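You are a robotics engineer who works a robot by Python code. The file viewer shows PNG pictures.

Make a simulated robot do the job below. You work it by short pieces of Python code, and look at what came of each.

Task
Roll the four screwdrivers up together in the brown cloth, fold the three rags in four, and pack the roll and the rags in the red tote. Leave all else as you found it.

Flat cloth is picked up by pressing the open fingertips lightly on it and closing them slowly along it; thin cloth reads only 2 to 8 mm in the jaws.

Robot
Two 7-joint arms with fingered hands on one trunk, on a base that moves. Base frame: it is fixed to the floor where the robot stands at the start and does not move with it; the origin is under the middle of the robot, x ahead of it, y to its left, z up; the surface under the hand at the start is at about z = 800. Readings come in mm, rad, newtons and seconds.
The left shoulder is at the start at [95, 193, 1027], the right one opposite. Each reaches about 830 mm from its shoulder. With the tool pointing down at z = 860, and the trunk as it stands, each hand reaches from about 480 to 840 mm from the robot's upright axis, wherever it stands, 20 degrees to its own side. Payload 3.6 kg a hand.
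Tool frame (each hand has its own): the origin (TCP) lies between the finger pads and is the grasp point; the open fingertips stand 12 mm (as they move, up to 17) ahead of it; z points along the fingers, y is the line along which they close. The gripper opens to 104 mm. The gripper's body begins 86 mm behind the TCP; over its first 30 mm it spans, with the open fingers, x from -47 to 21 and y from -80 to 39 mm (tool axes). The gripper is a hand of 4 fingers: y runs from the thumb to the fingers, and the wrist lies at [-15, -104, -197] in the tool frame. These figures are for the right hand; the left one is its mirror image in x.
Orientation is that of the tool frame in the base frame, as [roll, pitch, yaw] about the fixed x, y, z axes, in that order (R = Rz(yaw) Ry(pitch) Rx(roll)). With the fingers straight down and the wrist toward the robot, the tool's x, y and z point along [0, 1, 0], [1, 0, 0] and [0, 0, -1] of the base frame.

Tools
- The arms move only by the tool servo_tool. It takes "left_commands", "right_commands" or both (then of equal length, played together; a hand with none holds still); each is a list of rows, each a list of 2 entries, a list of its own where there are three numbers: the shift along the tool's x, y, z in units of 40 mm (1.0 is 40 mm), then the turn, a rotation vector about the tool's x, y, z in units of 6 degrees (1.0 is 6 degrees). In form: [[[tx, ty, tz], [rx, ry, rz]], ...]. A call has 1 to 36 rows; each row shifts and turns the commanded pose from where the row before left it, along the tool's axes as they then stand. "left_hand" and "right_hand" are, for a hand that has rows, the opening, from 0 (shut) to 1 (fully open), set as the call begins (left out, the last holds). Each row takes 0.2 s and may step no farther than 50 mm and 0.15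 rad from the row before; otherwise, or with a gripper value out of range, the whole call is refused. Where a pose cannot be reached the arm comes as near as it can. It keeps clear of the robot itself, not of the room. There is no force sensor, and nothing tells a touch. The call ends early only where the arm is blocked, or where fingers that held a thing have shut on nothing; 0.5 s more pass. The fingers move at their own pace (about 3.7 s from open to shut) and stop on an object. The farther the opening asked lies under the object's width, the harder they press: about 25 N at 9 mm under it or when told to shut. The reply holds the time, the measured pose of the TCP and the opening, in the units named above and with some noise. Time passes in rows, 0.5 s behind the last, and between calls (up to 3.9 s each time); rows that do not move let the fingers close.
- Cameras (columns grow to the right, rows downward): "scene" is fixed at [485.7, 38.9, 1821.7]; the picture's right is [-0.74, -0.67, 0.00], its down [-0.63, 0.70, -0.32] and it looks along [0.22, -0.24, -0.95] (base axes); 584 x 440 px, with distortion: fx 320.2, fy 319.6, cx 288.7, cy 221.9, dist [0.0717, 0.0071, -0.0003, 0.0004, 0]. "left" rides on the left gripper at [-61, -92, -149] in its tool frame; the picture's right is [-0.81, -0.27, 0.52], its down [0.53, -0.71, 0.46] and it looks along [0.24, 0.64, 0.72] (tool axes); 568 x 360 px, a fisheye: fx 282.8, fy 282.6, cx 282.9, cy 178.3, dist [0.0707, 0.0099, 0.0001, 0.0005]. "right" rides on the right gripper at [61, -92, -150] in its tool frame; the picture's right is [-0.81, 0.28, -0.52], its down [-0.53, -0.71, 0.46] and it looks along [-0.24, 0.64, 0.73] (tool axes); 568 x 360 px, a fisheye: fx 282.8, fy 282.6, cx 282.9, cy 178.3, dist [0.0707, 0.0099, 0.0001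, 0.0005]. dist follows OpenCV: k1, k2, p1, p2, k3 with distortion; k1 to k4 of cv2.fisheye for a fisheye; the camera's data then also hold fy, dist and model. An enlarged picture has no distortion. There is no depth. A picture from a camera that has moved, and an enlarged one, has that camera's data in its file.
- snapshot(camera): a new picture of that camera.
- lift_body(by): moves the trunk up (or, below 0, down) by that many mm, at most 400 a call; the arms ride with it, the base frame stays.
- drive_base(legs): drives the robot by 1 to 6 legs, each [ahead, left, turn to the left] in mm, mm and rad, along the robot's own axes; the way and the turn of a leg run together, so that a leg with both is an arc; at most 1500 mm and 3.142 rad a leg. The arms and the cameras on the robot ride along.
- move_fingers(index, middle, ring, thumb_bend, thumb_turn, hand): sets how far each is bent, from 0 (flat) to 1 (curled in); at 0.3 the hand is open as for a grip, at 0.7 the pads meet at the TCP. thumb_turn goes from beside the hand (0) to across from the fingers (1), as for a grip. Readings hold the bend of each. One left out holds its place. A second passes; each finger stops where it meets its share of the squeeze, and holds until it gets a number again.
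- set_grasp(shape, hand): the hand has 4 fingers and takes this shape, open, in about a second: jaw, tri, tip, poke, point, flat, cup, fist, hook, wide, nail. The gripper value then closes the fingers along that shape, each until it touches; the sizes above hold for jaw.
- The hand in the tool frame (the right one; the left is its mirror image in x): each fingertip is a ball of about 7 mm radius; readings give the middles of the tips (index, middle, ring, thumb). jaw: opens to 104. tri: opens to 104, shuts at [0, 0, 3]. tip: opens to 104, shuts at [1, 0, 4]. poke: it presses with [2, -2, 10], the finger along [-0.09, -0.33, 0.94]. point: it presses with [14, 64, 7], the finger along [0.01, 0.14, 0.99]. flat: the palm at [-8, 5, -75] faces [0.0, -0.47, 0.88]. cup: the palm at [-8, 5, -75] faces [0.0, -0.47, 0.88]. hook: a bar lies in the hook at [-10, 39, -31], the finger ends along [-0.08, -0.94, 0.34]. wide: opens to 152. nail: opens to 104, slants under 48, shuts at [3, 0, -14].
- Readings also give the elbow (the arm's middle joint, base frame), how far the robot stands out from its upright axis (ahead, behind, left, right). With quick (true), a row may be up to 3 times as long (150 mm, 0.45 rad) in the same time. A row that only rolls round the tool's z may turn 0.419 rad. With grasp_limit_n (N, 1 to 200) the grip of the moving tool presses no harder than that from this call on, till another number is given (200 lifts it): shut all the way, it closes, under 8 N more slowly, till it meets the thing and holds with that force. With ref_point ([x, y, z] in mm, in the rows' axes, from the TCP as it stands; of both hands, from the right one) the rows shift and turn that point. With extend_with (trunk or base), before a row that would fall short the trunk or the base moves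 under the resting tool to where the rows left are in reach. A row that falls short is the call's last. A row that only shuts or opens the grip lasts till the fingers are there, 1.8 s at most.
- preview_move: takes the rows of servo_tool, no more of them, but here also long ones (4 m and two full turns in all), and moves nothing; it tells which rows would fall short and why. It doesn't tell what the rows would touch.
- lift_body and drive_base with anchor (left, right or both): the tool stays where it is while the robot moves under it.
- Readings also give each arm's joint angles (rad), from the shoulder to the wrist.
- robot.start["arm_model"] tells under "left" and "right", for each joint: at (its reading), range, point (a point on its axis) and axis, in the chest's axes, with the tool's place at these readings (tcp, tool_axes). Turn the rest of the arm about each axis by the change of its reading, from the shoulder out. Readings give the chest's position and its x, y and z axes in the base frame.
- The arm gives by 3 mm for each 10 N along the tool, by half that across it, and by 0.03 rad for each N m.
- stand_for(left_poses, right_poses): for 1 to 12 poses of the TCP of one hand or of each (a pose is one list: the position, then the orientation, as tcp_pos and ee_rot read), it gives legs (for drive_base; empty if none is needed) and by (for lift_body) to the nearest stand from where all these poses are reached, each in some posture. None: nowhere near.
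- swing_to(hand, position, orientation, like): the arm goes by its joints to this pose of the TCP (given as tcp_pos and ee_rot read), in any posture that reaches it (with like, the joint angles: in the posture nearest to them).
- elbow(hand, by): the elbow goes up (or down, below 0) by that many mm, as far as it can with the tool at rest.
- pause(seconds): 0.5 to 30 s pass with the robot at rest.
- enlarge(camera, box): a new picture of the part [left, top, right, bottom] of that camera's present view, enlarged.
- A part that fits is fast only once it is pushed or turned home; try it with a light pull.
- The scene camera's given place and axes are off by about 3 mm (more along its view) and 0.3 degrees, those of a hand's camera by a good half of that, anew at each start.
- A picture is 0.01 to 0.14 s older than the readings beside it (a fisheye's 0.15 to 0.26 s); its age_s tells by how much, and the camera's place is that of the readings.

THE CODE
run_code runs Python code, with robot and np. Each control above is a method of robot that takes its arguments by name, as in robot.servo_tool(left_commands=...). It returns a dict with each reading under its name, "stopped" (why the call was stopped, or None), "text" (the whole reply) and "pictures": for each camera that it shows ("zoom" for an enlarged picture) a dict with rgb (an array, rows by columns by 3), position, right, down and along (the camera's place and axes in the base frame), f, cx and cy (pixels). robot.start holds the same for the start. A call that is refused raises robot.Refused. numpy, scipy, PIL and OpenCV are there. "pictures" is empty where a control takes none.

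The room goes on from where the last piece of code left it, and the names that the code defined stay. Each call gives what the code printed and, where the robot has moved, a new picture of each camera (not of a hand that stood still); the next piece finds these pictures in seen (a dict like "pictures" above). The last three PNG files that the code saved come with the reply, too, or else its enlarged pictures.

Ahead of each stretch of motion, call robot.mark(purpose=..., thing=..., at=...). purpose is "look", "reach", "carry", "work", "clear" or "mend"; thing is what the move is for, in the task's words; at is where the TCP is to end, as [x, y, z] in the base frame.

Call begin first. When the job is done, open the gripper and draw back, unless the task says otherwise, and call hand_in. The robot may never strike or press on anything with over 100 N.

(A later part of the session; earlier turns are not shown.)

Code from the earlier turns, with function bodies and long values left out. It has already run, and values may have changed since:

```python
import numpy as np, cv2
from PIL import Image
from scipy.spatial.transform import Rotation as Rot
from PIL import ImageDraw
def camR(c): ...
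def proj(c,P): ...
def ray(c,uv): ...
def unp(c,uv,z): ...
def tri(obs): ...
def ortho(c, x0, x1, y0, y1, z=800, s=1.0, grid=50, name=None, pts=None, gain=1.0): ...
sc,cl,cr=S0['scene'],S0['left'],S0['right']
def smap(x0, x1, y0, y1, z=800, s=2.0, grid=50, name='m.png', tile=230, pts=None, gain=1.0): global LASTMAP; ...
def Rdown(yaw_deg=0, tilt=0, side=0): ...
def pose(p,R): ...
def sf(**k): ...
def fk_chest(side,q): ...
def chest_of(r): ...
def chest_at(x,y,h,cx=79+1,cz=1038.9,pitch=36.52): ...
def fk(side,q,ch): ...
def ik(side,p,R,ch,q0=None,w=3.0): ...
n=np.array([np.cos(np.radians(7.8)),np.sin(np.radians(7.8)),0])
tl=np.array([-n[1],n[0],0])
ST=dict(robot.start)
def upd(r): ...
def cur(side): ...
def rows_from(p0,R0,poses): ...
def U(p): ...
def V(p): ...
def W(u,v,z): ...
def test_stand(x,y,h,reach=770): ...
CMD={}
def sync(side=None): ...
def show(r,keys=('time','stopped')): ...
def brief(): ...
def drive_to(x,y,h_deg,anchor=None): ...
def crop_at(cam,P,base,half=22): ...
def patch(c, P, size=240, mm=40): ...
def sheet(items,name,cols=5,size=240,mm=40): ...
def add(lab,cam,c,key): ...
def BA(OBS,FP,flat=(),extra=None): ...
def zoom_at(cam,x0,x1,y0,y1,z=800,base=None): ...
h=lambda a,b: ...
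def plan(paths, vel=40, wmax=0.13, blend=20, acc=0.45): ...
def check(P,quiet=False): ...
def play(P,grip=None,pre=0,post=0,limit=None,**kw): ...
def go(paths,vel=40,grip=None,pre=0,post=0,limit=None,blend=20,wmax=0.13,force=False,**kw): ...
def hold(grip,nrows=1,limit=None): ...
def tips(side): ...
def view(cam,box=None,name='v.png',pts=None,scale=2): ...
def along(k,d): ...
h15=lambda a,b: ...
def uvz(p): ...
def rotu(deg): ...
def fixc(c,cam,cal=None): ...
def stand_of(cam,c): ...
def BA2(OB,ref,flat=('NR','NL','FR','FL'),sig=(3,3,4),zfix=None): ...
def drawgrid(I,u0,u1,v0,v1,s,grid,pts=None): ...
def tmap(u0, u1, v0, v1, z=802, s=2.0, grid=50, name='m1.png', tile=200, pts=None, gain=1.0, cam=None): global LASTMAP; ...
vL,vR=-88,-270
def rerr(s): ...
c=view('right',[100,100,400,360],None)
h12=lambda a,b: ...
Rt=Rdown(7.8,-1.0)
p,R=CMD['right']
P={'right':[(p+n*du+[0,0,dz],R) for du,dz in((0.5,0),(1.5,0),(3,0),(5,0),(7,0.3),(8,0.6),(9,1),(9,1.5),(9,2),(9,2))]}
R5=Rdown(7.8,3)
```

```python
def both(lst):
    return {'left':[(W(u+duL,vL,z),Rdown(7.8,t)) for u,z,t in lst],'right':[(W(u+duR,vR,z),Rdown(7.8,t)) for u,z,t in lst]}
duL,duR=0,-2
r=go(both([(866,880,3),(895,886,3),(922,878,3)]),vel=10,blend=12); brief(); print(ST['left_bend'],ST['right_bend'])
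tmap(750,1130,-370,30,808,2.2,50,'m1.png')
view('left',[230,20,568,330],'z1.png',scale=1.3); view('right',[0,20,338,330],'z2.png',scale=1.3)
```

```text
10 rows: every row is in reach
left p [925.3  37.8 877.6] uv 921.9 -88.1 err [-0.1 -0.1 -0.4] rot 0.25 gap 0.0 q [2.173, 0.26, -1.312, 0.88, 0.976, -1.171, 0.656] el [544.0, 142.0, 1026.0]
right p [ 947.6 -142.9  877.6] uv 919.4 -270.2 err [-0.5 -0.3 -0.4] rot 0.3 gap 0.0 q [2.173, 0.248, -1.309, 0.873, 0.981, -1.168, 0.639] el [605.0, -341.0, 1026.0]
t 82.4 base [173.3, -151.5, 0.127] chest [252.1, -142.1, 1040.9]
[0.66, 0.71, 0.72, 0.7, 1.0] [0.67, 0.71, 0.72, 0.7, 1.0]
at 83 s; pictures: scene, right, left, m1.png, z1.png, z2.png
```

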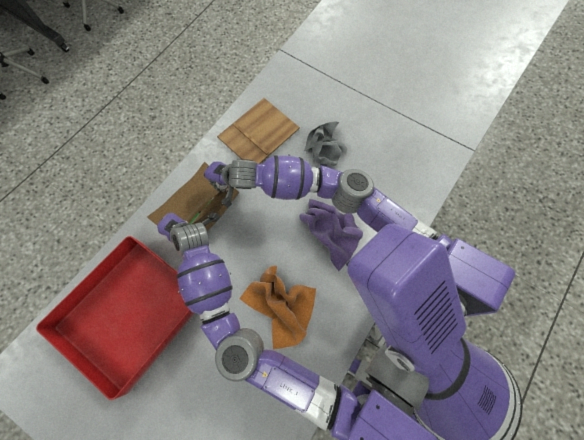

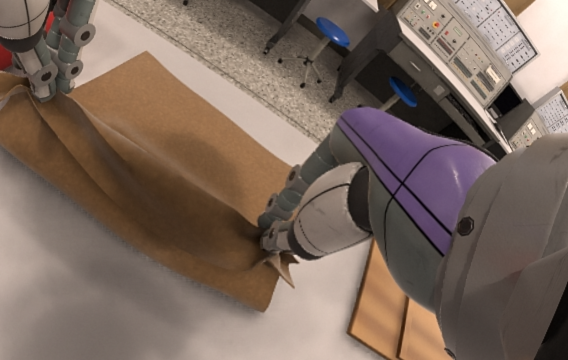

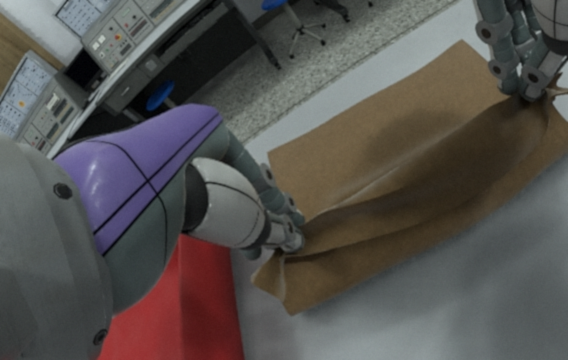

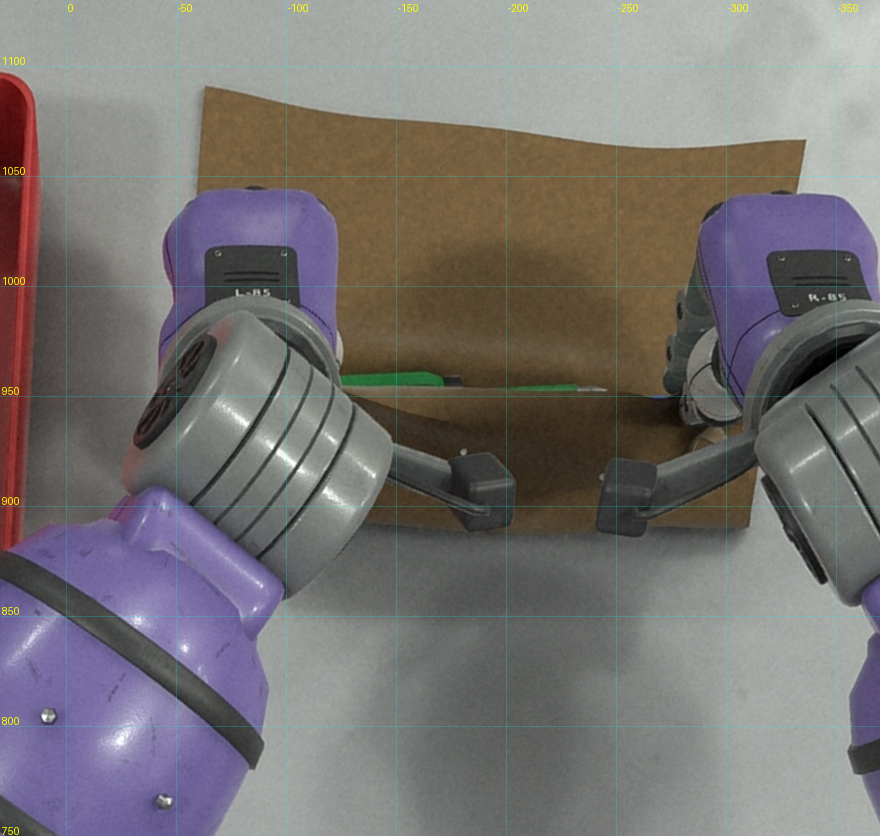

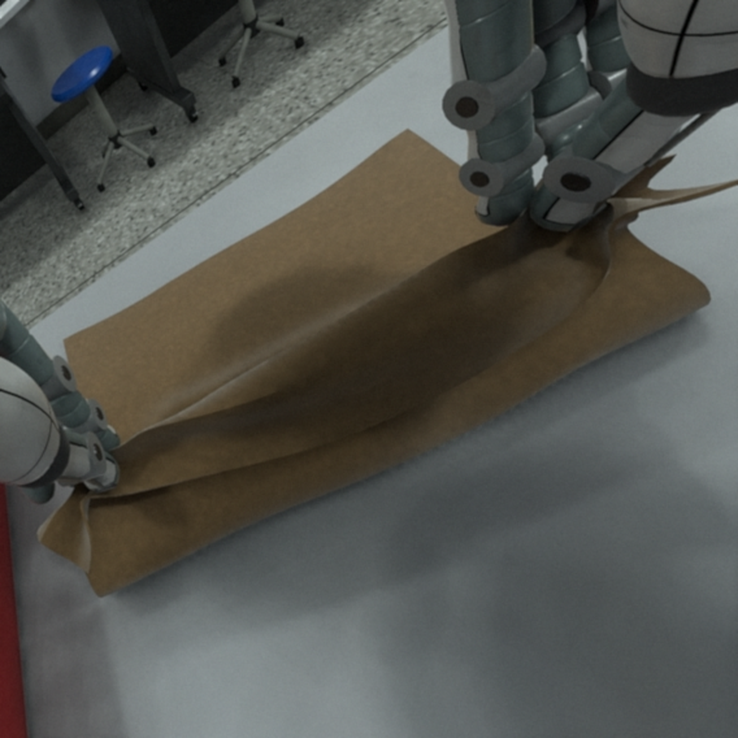

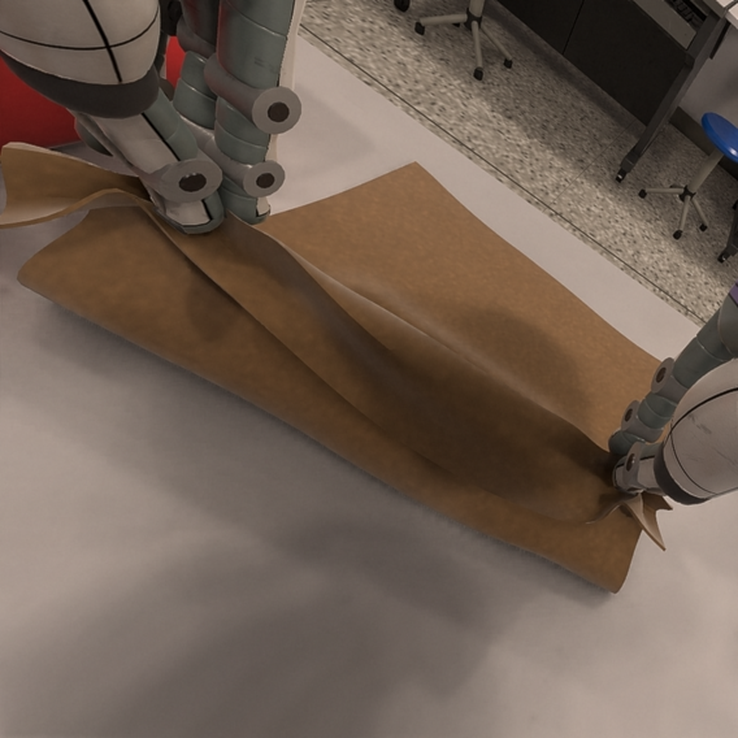

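```python
r=go(both([(950,864,8),(973,846,13)]),vel=10,blend=12); brief()
tmap(830,1130,-370,30,808,2.2,50,'m1.png')
view('left',[230,20,568,330],'z1.png',scale=1.3); view('right',[0,20,338,330],'z2.png',scale=1.3)
```

```text
7 rows: every row is in reach
left p [975.6  44.9 846. ] uv 972.7 -87.9 err [-0.3  0.   0. ] rot 0.28 gap 0.0 q [2.103, 0.173, -1.332, 0.684, 0.833, -0.885, 0.67] el [549.0, 116.0, 1004.0]
right p [ 998.7 -136.   846.2] uv 971.0 -270.3 err [ 0.  -0.3  0.2] rot 0.2 gap 0.0 q [2.103, 0.159, -1.319, 0.665, 0.85, -0.873, 0.632] el [604.0, -313.0, 1004.0]
t 84.6 base [173.3, -151.4, 0.127] chest [251.9, -142.0, 1040.9]
at 85 s; pictures: scene, right, left, m1.png, z1.png, z2.png
```

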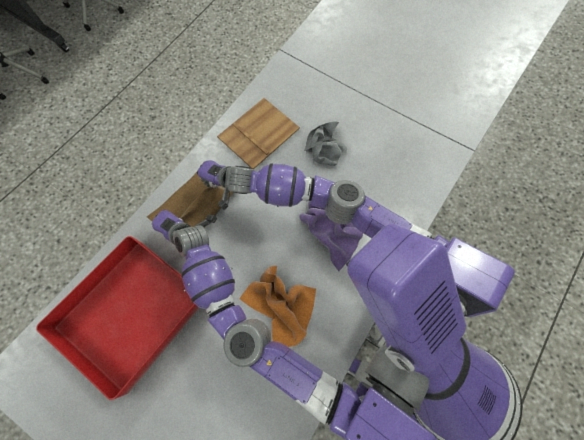

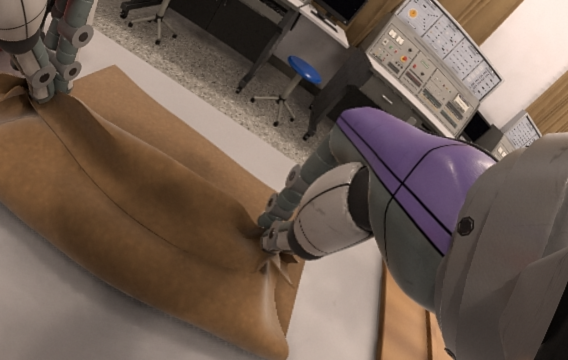

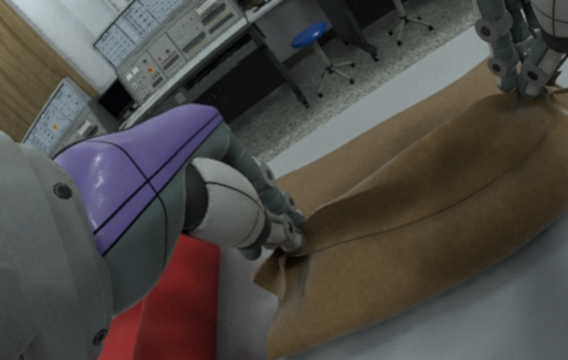

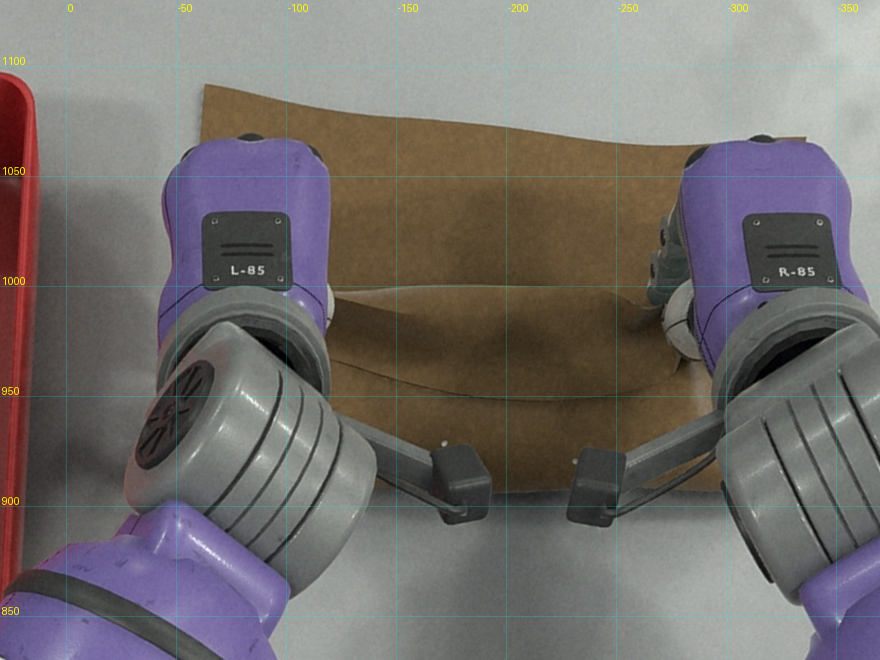

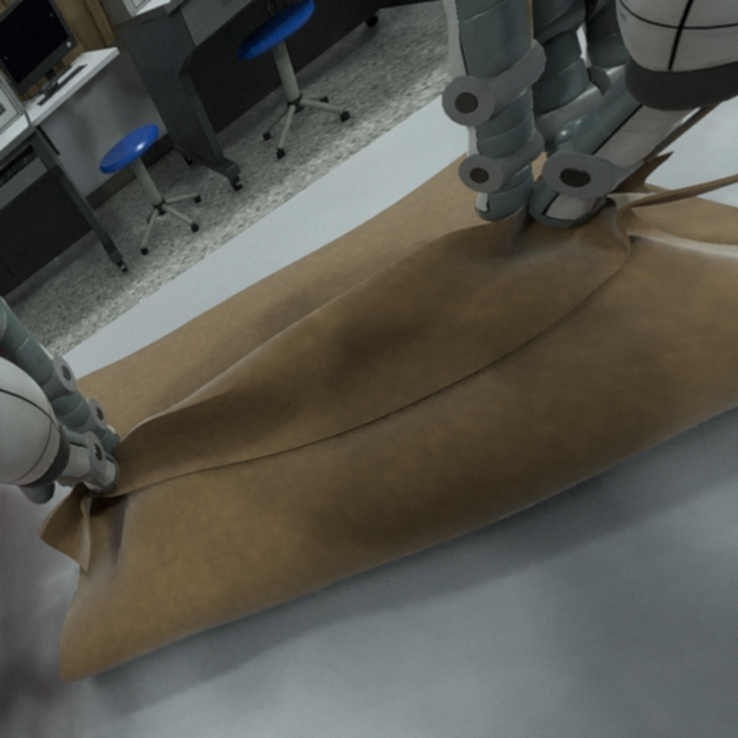

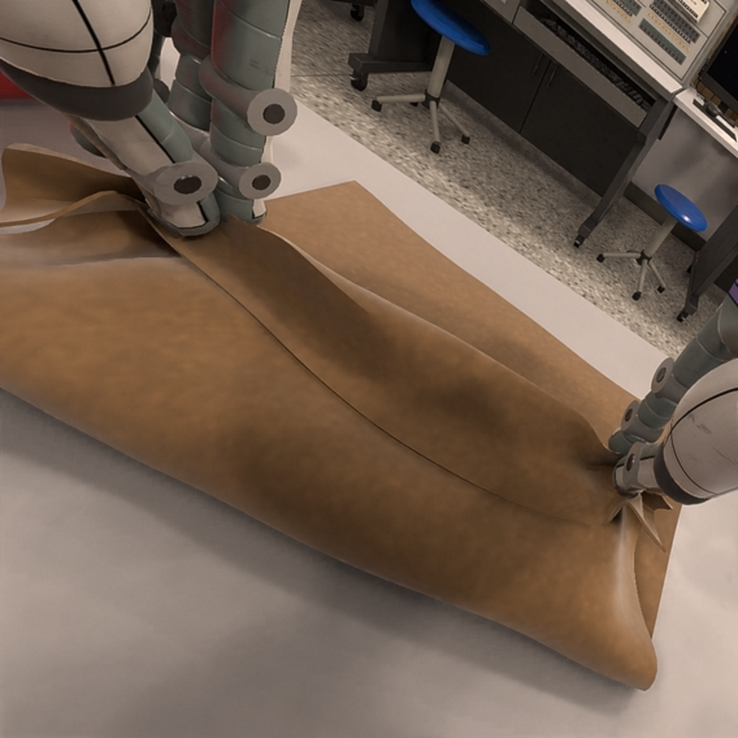

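```python
P=plan(both([(973,862,13),(952,892,12)]),vel=[7,12],blend=10); check(P)
r=play(P,grip={'left':0.9,'right':0.9},pre=3); brief()
tmap(830,1130,-370,30,808,2.2,50,'m1.png')
view('left',[230,20,568,330],'z1.png',scale=1.3); view('right',[0,20,338,330],'z2.png',scale=1.3)
```

```text
6 rows: every row is in reach
left p [955.4  42.8 892.3] uv 952.4 -87.3 err [0.3 0.8 0.3] rot 0.32 gap 91.1 q [2.18, 0.262, -1.354, 0.876, 0.88, -1.025, 0.728] el [544.0, 143.0, 1026.0]
right p [ 978.1 -138.9  891.6] uv 950.2 -270.4 err [ 0.2 -0.3 -0.4] rot 0.39 gap 94.0 q [2.185, 0.25, -1.367, 0.864, 0.902, -1.011, 0.705] el [605.0, -341.0, 1028.0]
t 87.5 base [173.3, -151.5, 0.127] chest [252.1, -142.1, 1040.4]
at 88 s; pictures: scene, right, left, m1.png, z1.png, z2.png
```

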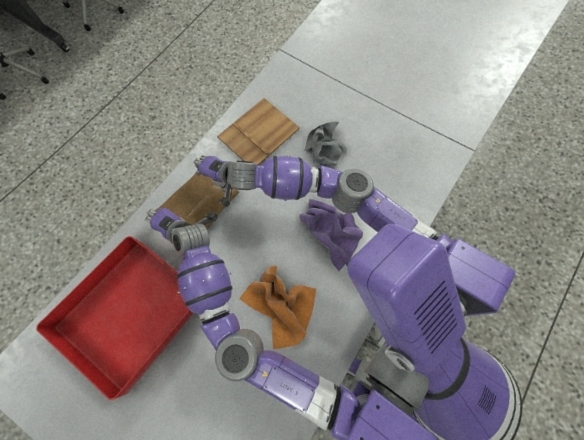

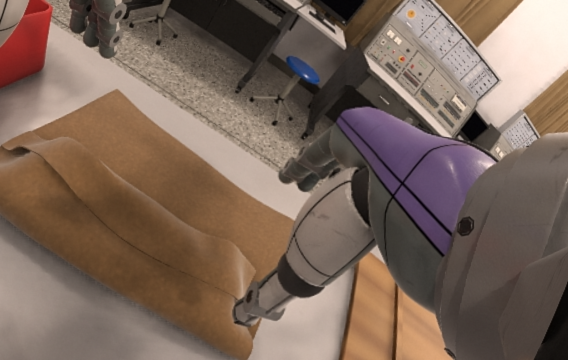

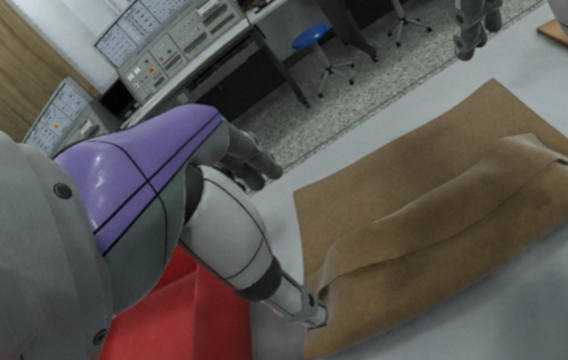

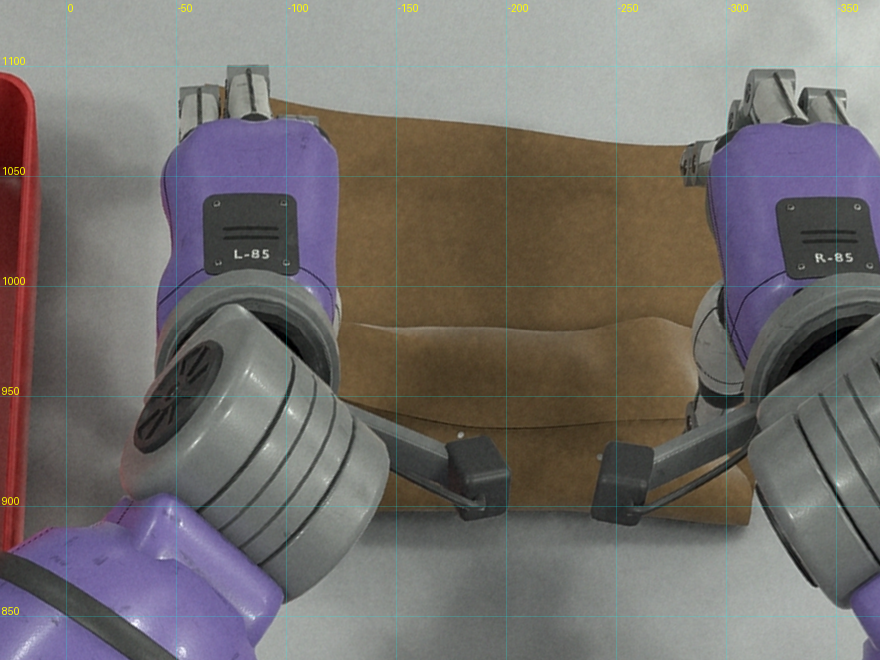

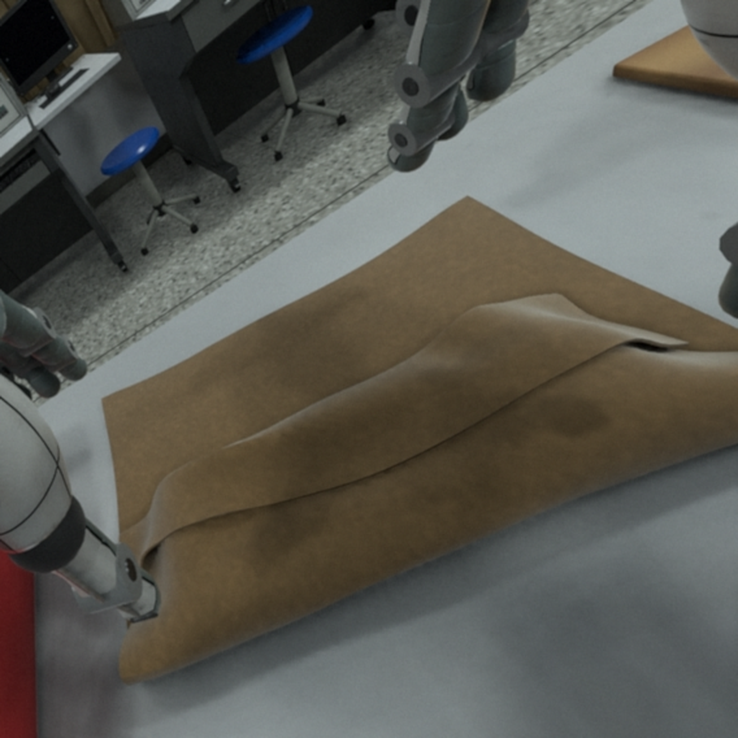

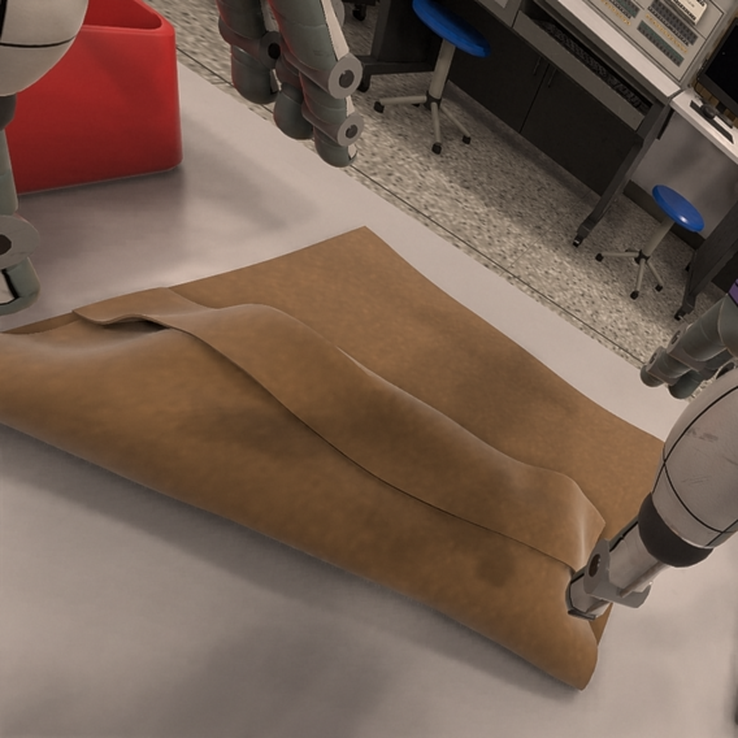

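```python
import matplotlib; matplotlib.use('Agg'); import matplotlib.pyplot as plt
from scipy.ndimage import gaussian_filter, median_filter
def cam_for(cam,u0,u1,v0,v1,z0=800,z1=850):
    base=fixc(sc if cam=='scene' else robot.snapshot(camera=cam)['pictures'][cam],cam)
    P=np.array([W(u,v,zz) for u in np.linspace(u0,u1,4) for v in np.linspace(v0,v1,4) for zz in(z0,z1)]); q=proj(base,P); hh,ww=base['rgb'].shape[:2]
    b=[int(np.clip(q[:,0].min()-3,0,ww-20)),int(np.clip(q[:,1].min()-3,0,hh-20)),int(np.clip(q[:,0].max()+4,20,ww)),int(np.clip(q[:,1].max()+4,20,hh))]
    return fixc(robot.enlarge(camera=cam,box=b)['pictures']['zoom'],cam)
def sweep(cams,u0,u1,v0,v1,zs_,s=1.5,win=5,pairs=None):
    us=np.arange(u1,u0,-1/s); vs=np.arange(v1,v0,-1/s); Vv,Uu=np.meshgrid(vs,us); B=Uu[...,None]*n+Vv[...,None]*tl
    G=[np.log(cv2.cvtColor(c['rgb'],cv2.COLOR_RGB2GRAY).astype(np.float32)+8) for c in cams]
    pairs=pairs or [(i,j) for i in range(len(cams)) for j in range(i)]
    bl=lambda a,sg: cv2.GaussianBlur(a,(0,0),sg*s); Sc=[]
    for zz in zs_:
        Ws=[];Ms=[]
        for c,g in zip(cams,G):
            uv=proj(c,B+[0,0,zz]).astype(np.float32); w=cv2.remap(g,uv[...,0],uv[...,1],cv2.INTER_LINEAR,borderMode=cv2.BORDER_REPLICATE)
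            Ms.append((uv[...,0]>0)&(uv[...,0]<g.shape[1]-1)&(uv[...,1]>0)&(uv[...,1]<g.shape[0]-1))
            w=bl(w,0.7)-bl(w,3.5); w=w/np.sqrt(bl(w*w,2.5)+2e-6); Ws.append(w)
        Sc.append(sum(np.clip(bl(Ws[i]*Ws[j],win),0,None)*Ms[i]*Ms[j] for i,j in pairs))
    Sc=np.array(Sc); k=Sc.argmax(0); return us,vs,np.asarray(zs_)[k],Sc.max(0),Sc
def hplot(res,name,thr=0.25,vmin=798,vmax=860):
    us,vs,H,Q,_=res; plt.figure(figsize=(11,11*len(us)/len(vs)*0.85+0.5)); plt.imshow(np.where(Q>thr,H,np.nan),extent=[vs[0],vs[-1],us[-1],us[0]],cmap='turbo',vmin=vmin,vmax=vmax); plt.colorbar(); plt.grid(alpha=.3); plt.tight_layout(); plt.savefig(name,dpi=95); plt.close()
box=(870,1020,-320,-35)
cams=[cam_for(k,*box) for k in('left','right','scene')]
res=sweep(cams,*box,np.arange(796,870,1.5)); hplot(res,'h.png',0.3)
plt.figure(figsize=(11,7))
for i,v in enumerate((-110,-150,-200,-245)):
    j=np.argmin(abs(res[1]-v)); plt.subplot(2,2,i+1); plt.imshow(res[4][:,:,j-8:j+8].mean(2),origin='lower',extent=[res[0][0],res[0][-1],796,869]); plt.gca().invert_xaxis(); plt.title(v)
plt.tight_layout(); plt.savefig('h2.png',dpi=95); plt.close()
```

```text
Traceback (most recent call last):
  File "code53", line 2, in <module>
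    import matplotlib; matplotlib.use('Agg'); import matplotlib.pyplot as plt
    ^^^^^^^^^^^^^^^^^
ModuleNotFoundError: No module named 'matplotlib'
at 88 s; pictures: none, as the robot has not moved
```

```python
def cam_for(cam,u0,u1,v0,v1,z0=800,z1=850):
    base=fixc(sc if cam=='scene' else robot.snapshot(camera=cam)['pictures'][cam],cam)
    P=np.array([W(u,v,zz) for u in np.linspace(u0,u1,4) for v in np.linspace(v0,v1,4) for zz in(z0,z1)]); q=proj(base,P); hh,ww=base['rgb'].shape[:2]
    b=[int(np.clip(q[:,0].min()-3,0,ww-20)),int(np.clip(q[:,1].min()-3,0,hh-20)),int(np.clip(q[:,0].max()+4,20,ww)),int(np.clip(q[:,1].max()+4,20,hh))]
    return fixc(robot.enlarge(camera=cam,box=b)['pictures']['zoom'],cam)
def sweep(cams,u0,u1,v0,v1,zs_,s=1.5,win=5,pairs=None):
    us=np.arange(u1,u0,-1/s); vs=np.arange(v1,v0,-1/s); Vv,Uu=np.meshgrid(vs,us); B=Uu[...,None]*n+Vv[...,None]*tl
    G=[np.log(cv2.cvtColor(c['rgb'],cv2.COLOR_RGB2GRAY).astype(np.float32)+8) for c in cams]
    pairs=pairs or [(i,j) for i in range(len(cams)) for j in range(i)]
    bl=lambda a,sg: cv2.GaussianBlur(a,(0,0),sg*s); Sc=[]
    for zz in zs_:
        Ws=[];Ms=[]
        for c,g in zip(cams,G):
            uv=proj(c,B+[0,0,zz]).astype(np.float32); w=cv2.remap(g,uv[...,0],uv[...,1],cv2.INTER_LINEAR,borderMode=cv2.BORDER_REPLICATE)
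            Ms.append((uv[...,0]>0)&(uv[...,0]<g.shape[1]-1)&(uv[...,1]>0)&(uv[...,1]<g.shape[0]-1))
            w=bl(w,0.7)-bl(w,3.5); w=w/np.sqrt(bl(w*w,2.5)+2e-6); Ws.append(w)
        Sc.append(sum(np.clip(bl(Ws[i]*Ws[j],win),0,None)*Ms[i]*Ms[j] for i,j in pairs))
    Sc=np.array(Sc); k=Sc.argmax(0); return us,vs,np.asarray(zs_,float)[k],Sc.max(0),Sc,np.asarray(zs_,float)
def hplot(res,name,thr=0.25,vmin=798,vmax=860,k=2):
    us,vs,H,Q=res[:4]; s=1/(us[0]-us[1])
    im=cv2.applyColorMap(np.clip((H-vmin)/(vmax-vmin)*255,0,255).astype(np.uint8),cv2.COLORMAP_TURBO)[...,::-1].copy(); im[Q<thr]=0
    I=Image.fromarray(im).resize((im.shape[1]*k,im.shape[0]*k),Image.NEAREST); drawgrid(I,us[-1],us[0],vs[-1],vs[0],s*k,50); D=ImageDraw.Draw(I)
    for i in range(int(8*s),len(us),int(15*s)):
        for j in range(int(12*s),len(vs),int(20*s)):
            if Q[i,j]>thr: D.text((j*k-6,i*k-5),f'{H[i,j]-800:.0f}',fill=(255,255,255))
    I.save(name)
def profiles(res,vlist,name,k=4):
    us,vs,H,Q,Sc,zz=res; s=1/(us[0]-us[1]); out=[]
    for v in vlist:
        j=np.argmin(abs(vs-v)); A=Sc[:,::-1,max(0,j-8):j+8].mean(2)[::-1]; A=np.clip(A/A.max()*255,0,255).astype(np.uint8)
        I=Image.fromarray(cv2.applyColorMap(cv2.resize(A,(int((us[0]-us[-1])*k),int((zz[-1]-zz[0])*k))),cv2.COLORMAP_VIRIDIS)[...,::-1].copy()); D=ImageDraw.Draw(I,'RGBA')
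        for u in range(int(np.ceil(us[-1]/20))*20,int(us[0]),20): D.line([((u-us[-1])*k,0),((u-us[-1])*k,I.height)],fill=(255,255,255,50)); D.text(((u-us[-1])*k+2,12),str(u),fill='white')
        for z_ in range(800,int(zz[-1]),10): D.line([(0,(zz[-1]-z_)*k),(I.width,(zz[-1]-z_)*k)],fill=(255,255,255,50)); D.text((2,(zz[-1]-z_)*k-10),str(z_),fill='white')
        D.text((60,0),f'v={v}',fill='red'); out.append(np.array(I))
    if len(out)%2: out.append(out[0]*0)
    Image.fromarray(np.vstack([np.hstack(out[i:i+2]) for i in range(0,len(out),2)])).save(name)
box=(870,1020,-320,-35)
cams=[cam_for(k,*box) for k in('left','right','scene')]
res=sweep(cams,*box,np.arange(794,870,1.5)); hplot(res,'h.png',0.3); profiles(res,(-110,-150,-200,-245),'h2.png')
```

```text
at 88 s; pictures: h.png, h2.png
```

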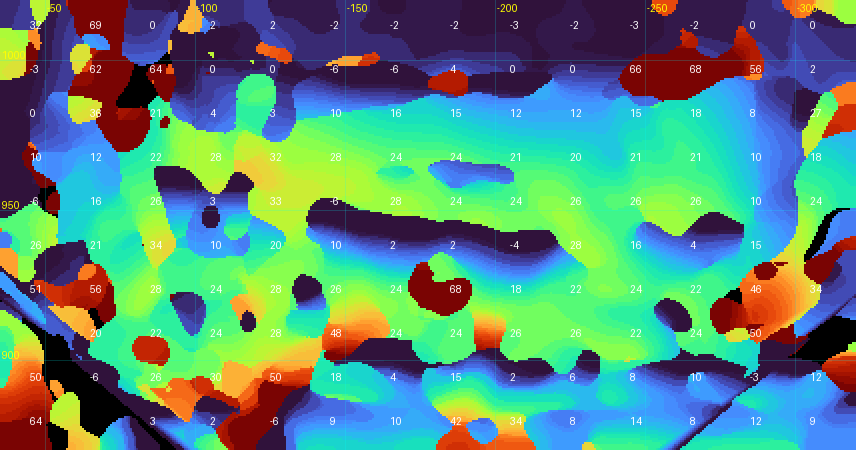

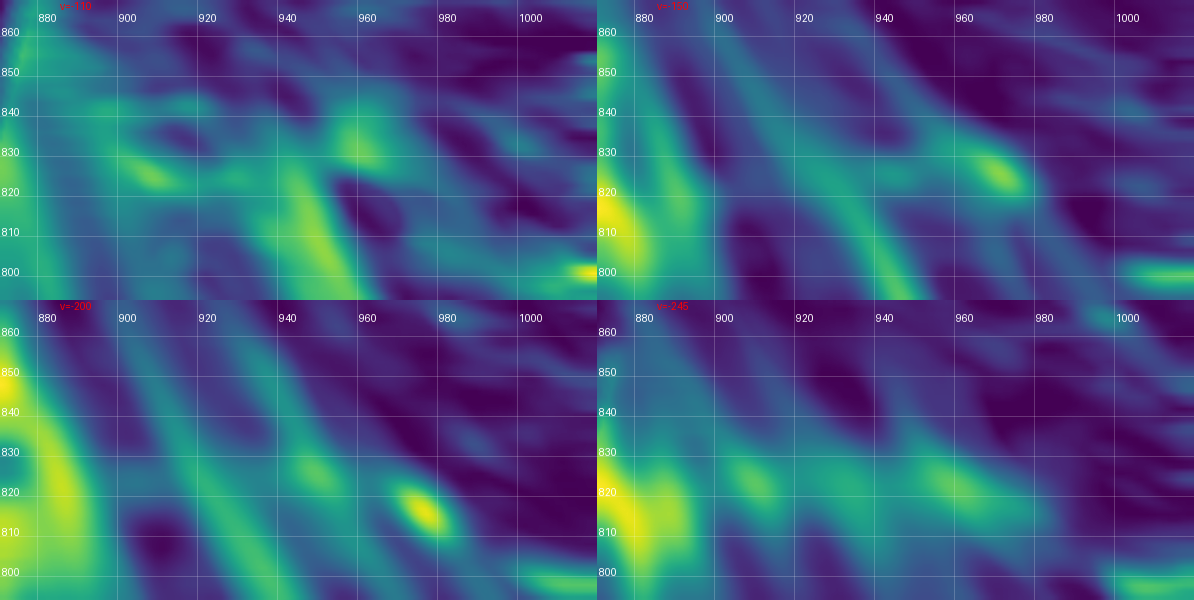

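```python
cA=view('right',[0,110,110,220],'z1.png',scale=1.4); cB=view('left',[470,105,568,203],'z2.png',scale=1.4); cC=view('left',[280,225,400,345],None); cD=view('right',[180,225,300,345],None)
Image.fromarray(np.hstack([cC['rgb'],cD['rgb']])).save('z3.png')
```

```text
at 88 s; pictures: z1.png, z2.png, z3.png
```

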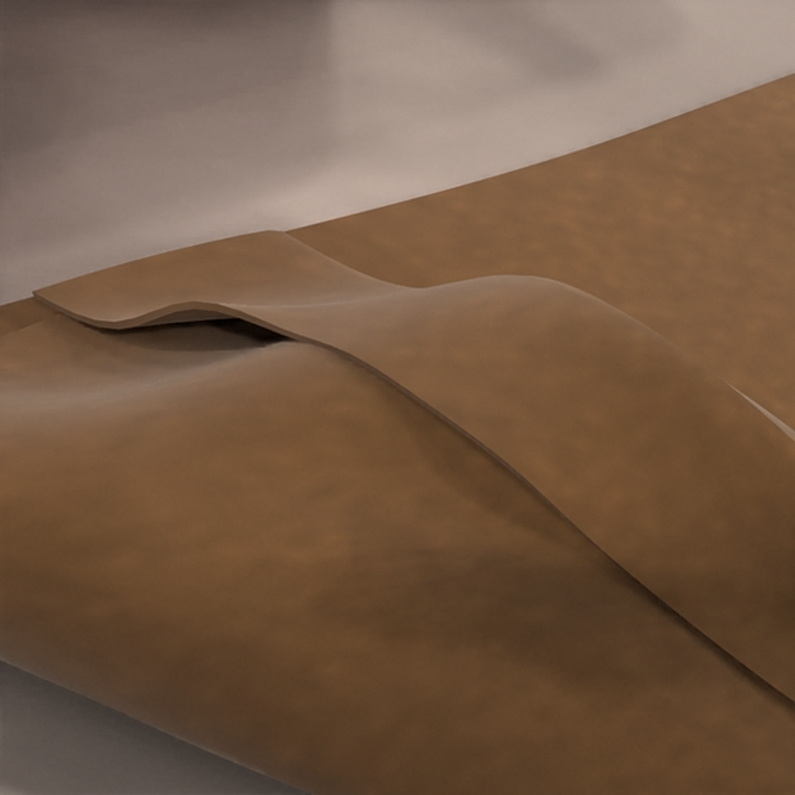

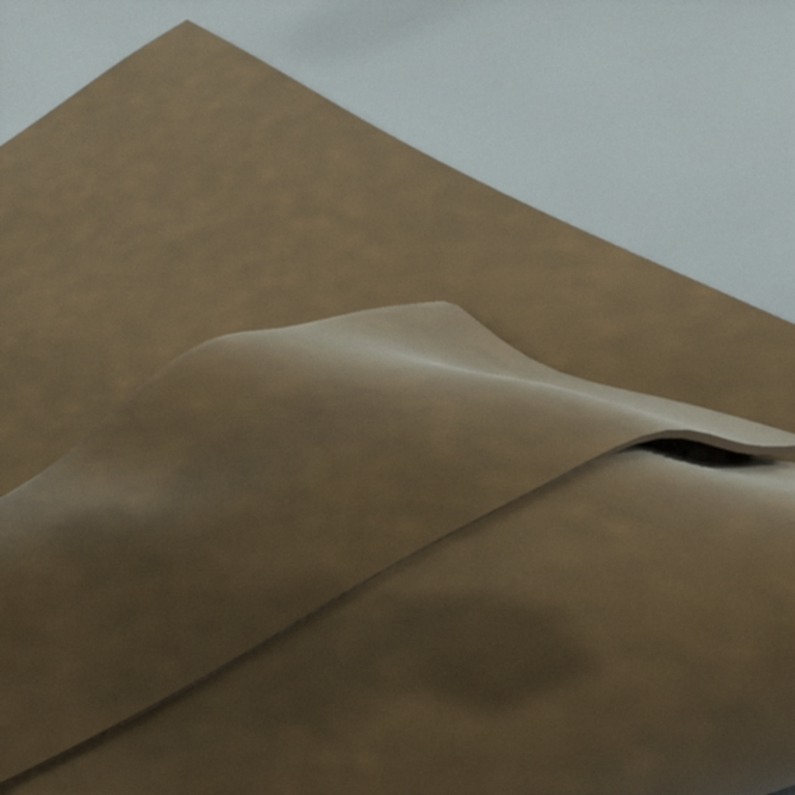

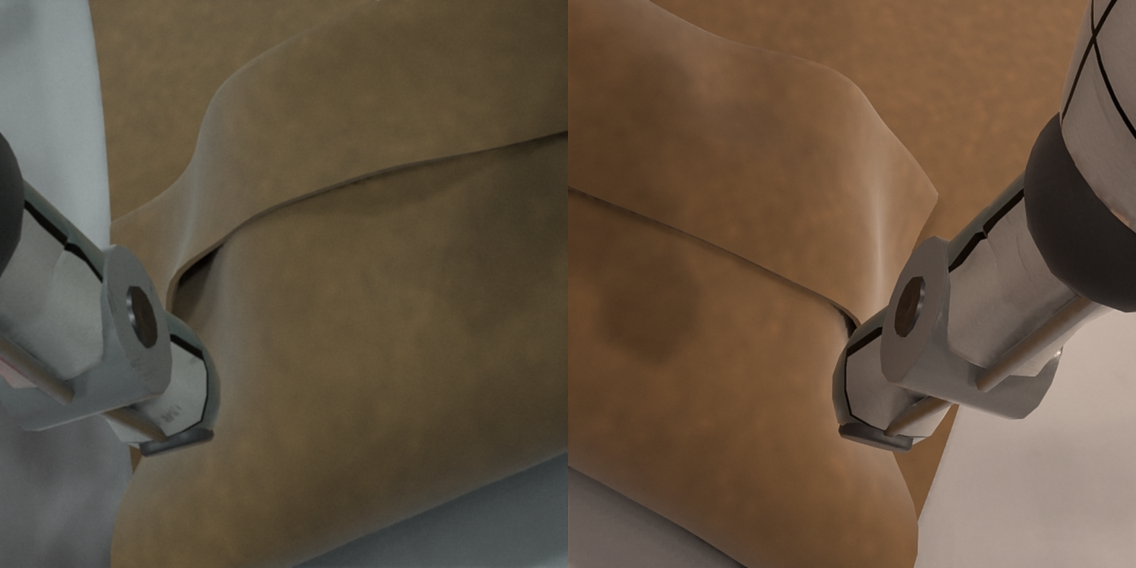

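```python
h14=lambda a,b:((a+0.5)/1.4-0.5,(b+0.5)/1.4-0.5)
for zz in(804,810,816):
    print(zz,'L corner',uvz(unp(cA,h14(35,292),zz)),'L nose end',uvz(unp(cA,h14(283,232),zz)),'R nose end',uvz(unp(cB,h14(445,302),zz)))
print(tri([(cB,h14(445,302)),(cD,(938-568,195))]),uvz(tri([(cB,h14(445,302)),(cD,(938-568,195))])[0]))
cE=view('left',[508,125,568,185],'z2.png',scale=1.4)
sA=view('scene',[222,178,272,228],'z3.png',scale=1.5)
```

```text
804 L corner [943.2 -45.1 804. ] L nose end [973.4 -51.4 804. ] R nose end [ 975.2 -300.5  804. ]
810 L corner [940.1 -49.6 810. ] L nose end [969.4 -55.7 810. ] R nose end [ 971.1 -296.2  810. ]
816 L corner [936.9 -54.1 816. ] L nose end [965.5 -60.1 816. ] R nose end [ 967.  -291.9  816. ]
(array([1006.8, -164.9,  804.9]), [0.5, 0.5]) [ 975.1 -300.   804.9]
at 88 s; pictures: z2.png, z3.png
```

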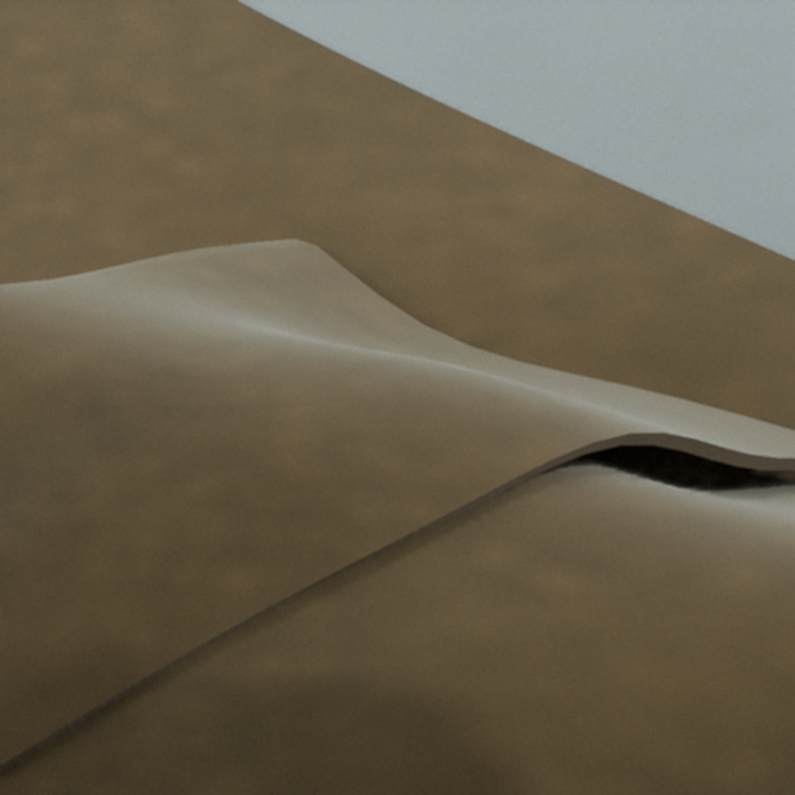

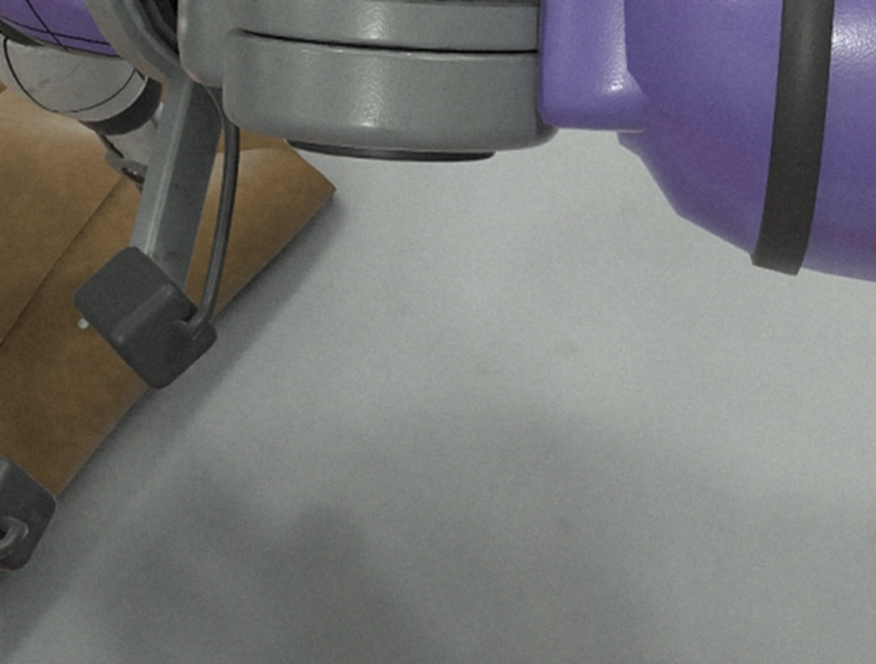

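```python
cF=view('left',[230,20,568,330],None); h13=lambda a,b:((a+0.5)/1.3-0.5,(b+0.5)/1.3-0.5)
for zz in(804,810): print('R corner',uvz(unp(cF,h13(687,343),zz)))
robot.mark(purpose='mend',thing='brown cloth',at=list(W(880,-305,815)))
for s in('left','right'):
    r=upd(robot.set_grasp(shape='point',hand=s)); print(r['stopped'],ST[s+'_fingertips'],ST[s+'_bend'])
brief()
```

```text
R corner [ 929.4 -302.9  804. ]
R corner [ 926.6 -298.5  810. ]
None [[-14.4, 63.7, -1.3], [10.4, -8.2, -55.3], [25.6, -10.9, -56.9], [-17.7, 32.9, -26.6]] [0.28, 0.98, 0.96, 1.0, 0.6]
None [[13.5, 62.0, 0.8], [-10.1, -8.0, -55.7], [-24.8, -9.7, -57.7], [18.7, 33.9, -28.0]] [0.26, 0.98, 0.97, 0.99, 0.57]
left p [955.4  42.5 891.9] uv 952.3 -87.6 err [ 0.3  0.5 -0.1] rot 0.21 gap 96.0 q [2.178, 0.262, -1.354, 0.874, 0.88, -1.023, 0.726] el [544.0, 142.0, 1026.0]
right p [ 978.1 -138.6  891.6] uv 950.2 -270.1 err [ 0.2 -0.  -0.4] rot 0.39 gap 0.0 q [2.185, 0.25, -1.367, 0.864, 0.902, -1.011, 0.705] el [605.0, -341.0, 1028.0]
t 90.8 base [173.3, -151.5, 0.127] chest [252.1, -142.1, 1040.4]
at 91 s; pictures: scene, right, left, 337_zoom.png
```

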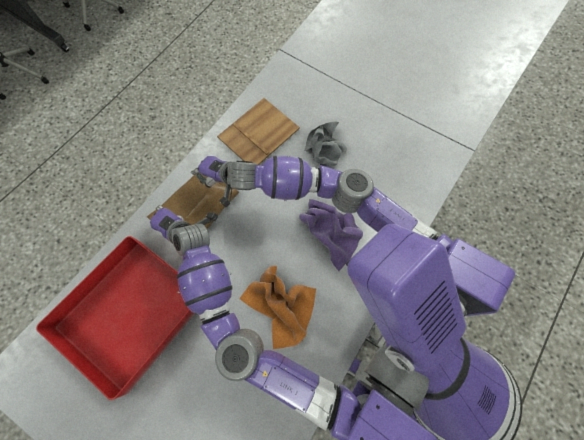

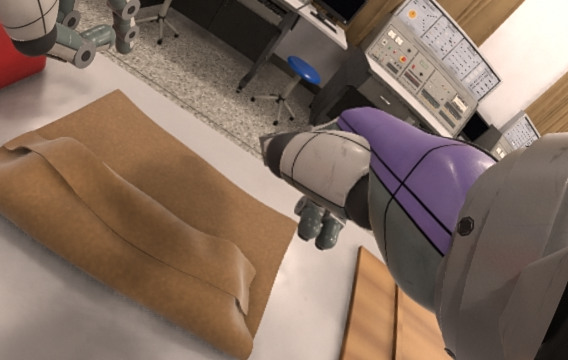

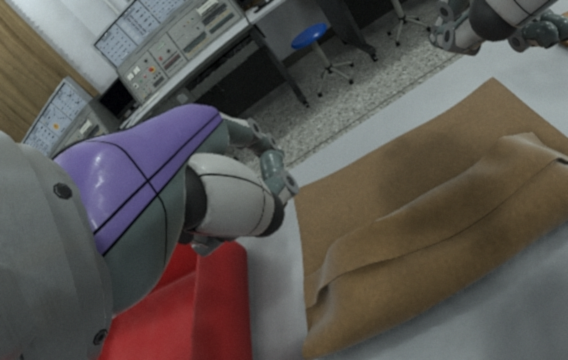

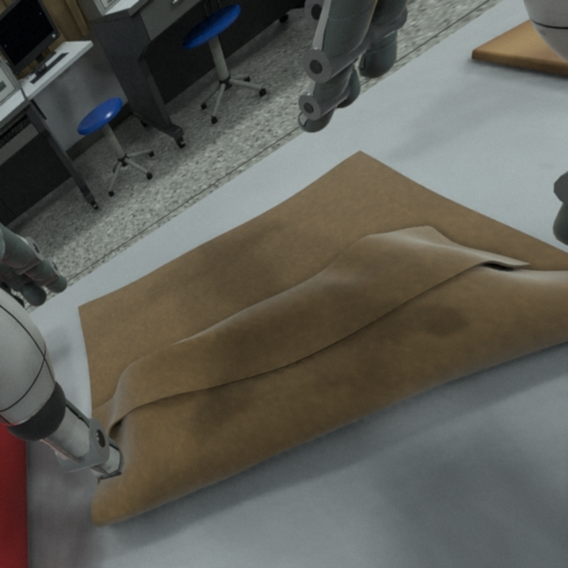

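```python
cC=view('left',[270,245,380,355],None); cD=view('right',[185,245,295,355],None)
Image.fromarray(np.hstack([cC['rgb'],cD['rgb']])).save('z3.png')
cF=view('left',[230,20,568,330],None); cG=view('right',[0,20,338,330],None)
tmap(870,1030,-340,-20,806,3,25,'m1.png',cam=cF); tmap(870,1030,-340,-20,806,3,25,'m2.png',cam=cG)
```

```text
at 91 s; pictures: z3.png, m1.png, m2.png
```

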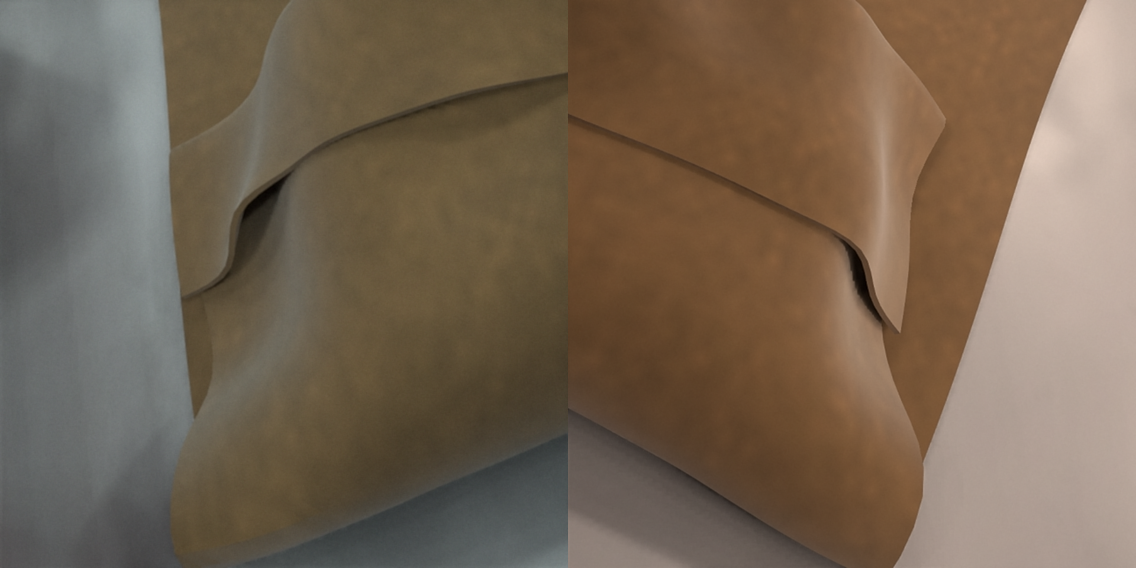

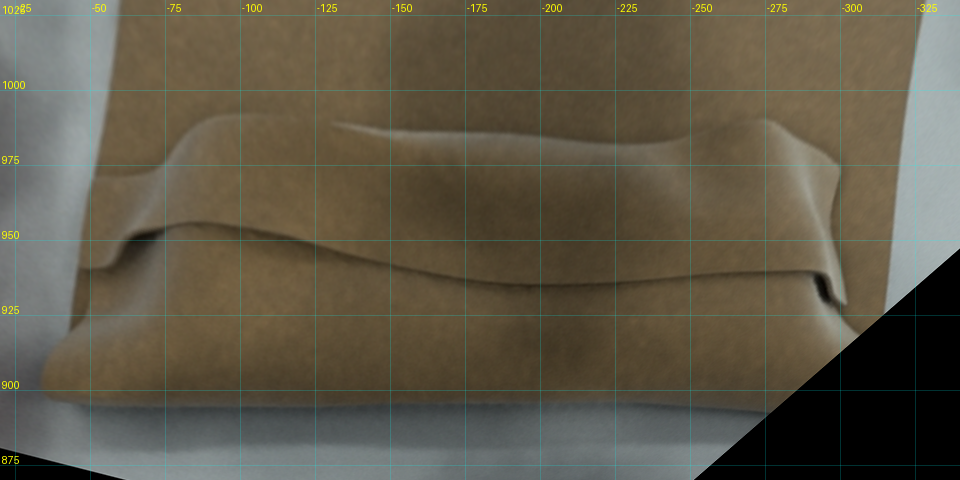

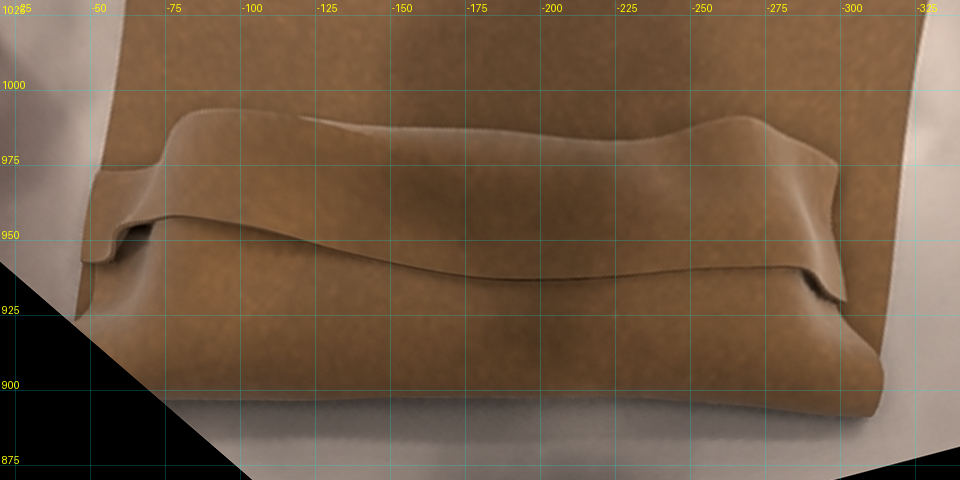

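```python
def at_tip(s,p,R,i=0): return (np.asarray(p)-R@np.array(ST[s+'_fingertips'][i]),R)
TIP={s:np.array(ST[s+'_fingertips'][0]) for s in('left','right')}
def tp(s,u,v,z,t=3,side=0,yaw=7.8):
    R=Rdown(yaw,t,side); return (W(u,v,z)-R@TIP[s],R)
r=go({'left':[tp('left',950,-54,850),tp('left',948,-54,820),tp('left',948,-54,810)],'right':[tp('right',938,-296,850),tp('right',935,-295,820),tp('right',935,-295,810)]},vel=[25,14,5],blend=12)
for s in('left','right'): print(s,rerr(s),uvz(tips(s)[0]),ST[s+'_fingertips'][0],ST[s+'_elbow'])
view('left',[200,60,568,300],'z1.png',scale=1.5); view('right',[0,60,368,300],'z2.png',scale=1.5)
```

```text
9 rows: every row is in reach
left ([-0.3, 0.01, -0.12], [-0.1, 0.1, 0.3]) [947.9 -53.8 810.6] [-12.4, 62.3, 0.6] [510.0, 211.0, 988.0]
right ([-0.01, 0.11, 0.17], [0.2, 0.5, 1.0]) [ 932.1 -294.5  810.2] [13.7, 58.8, 1.5] [590.0, -421.0, 989.0]
at 93 s; pictures: scene, right, left, z1.png, z2.png
```

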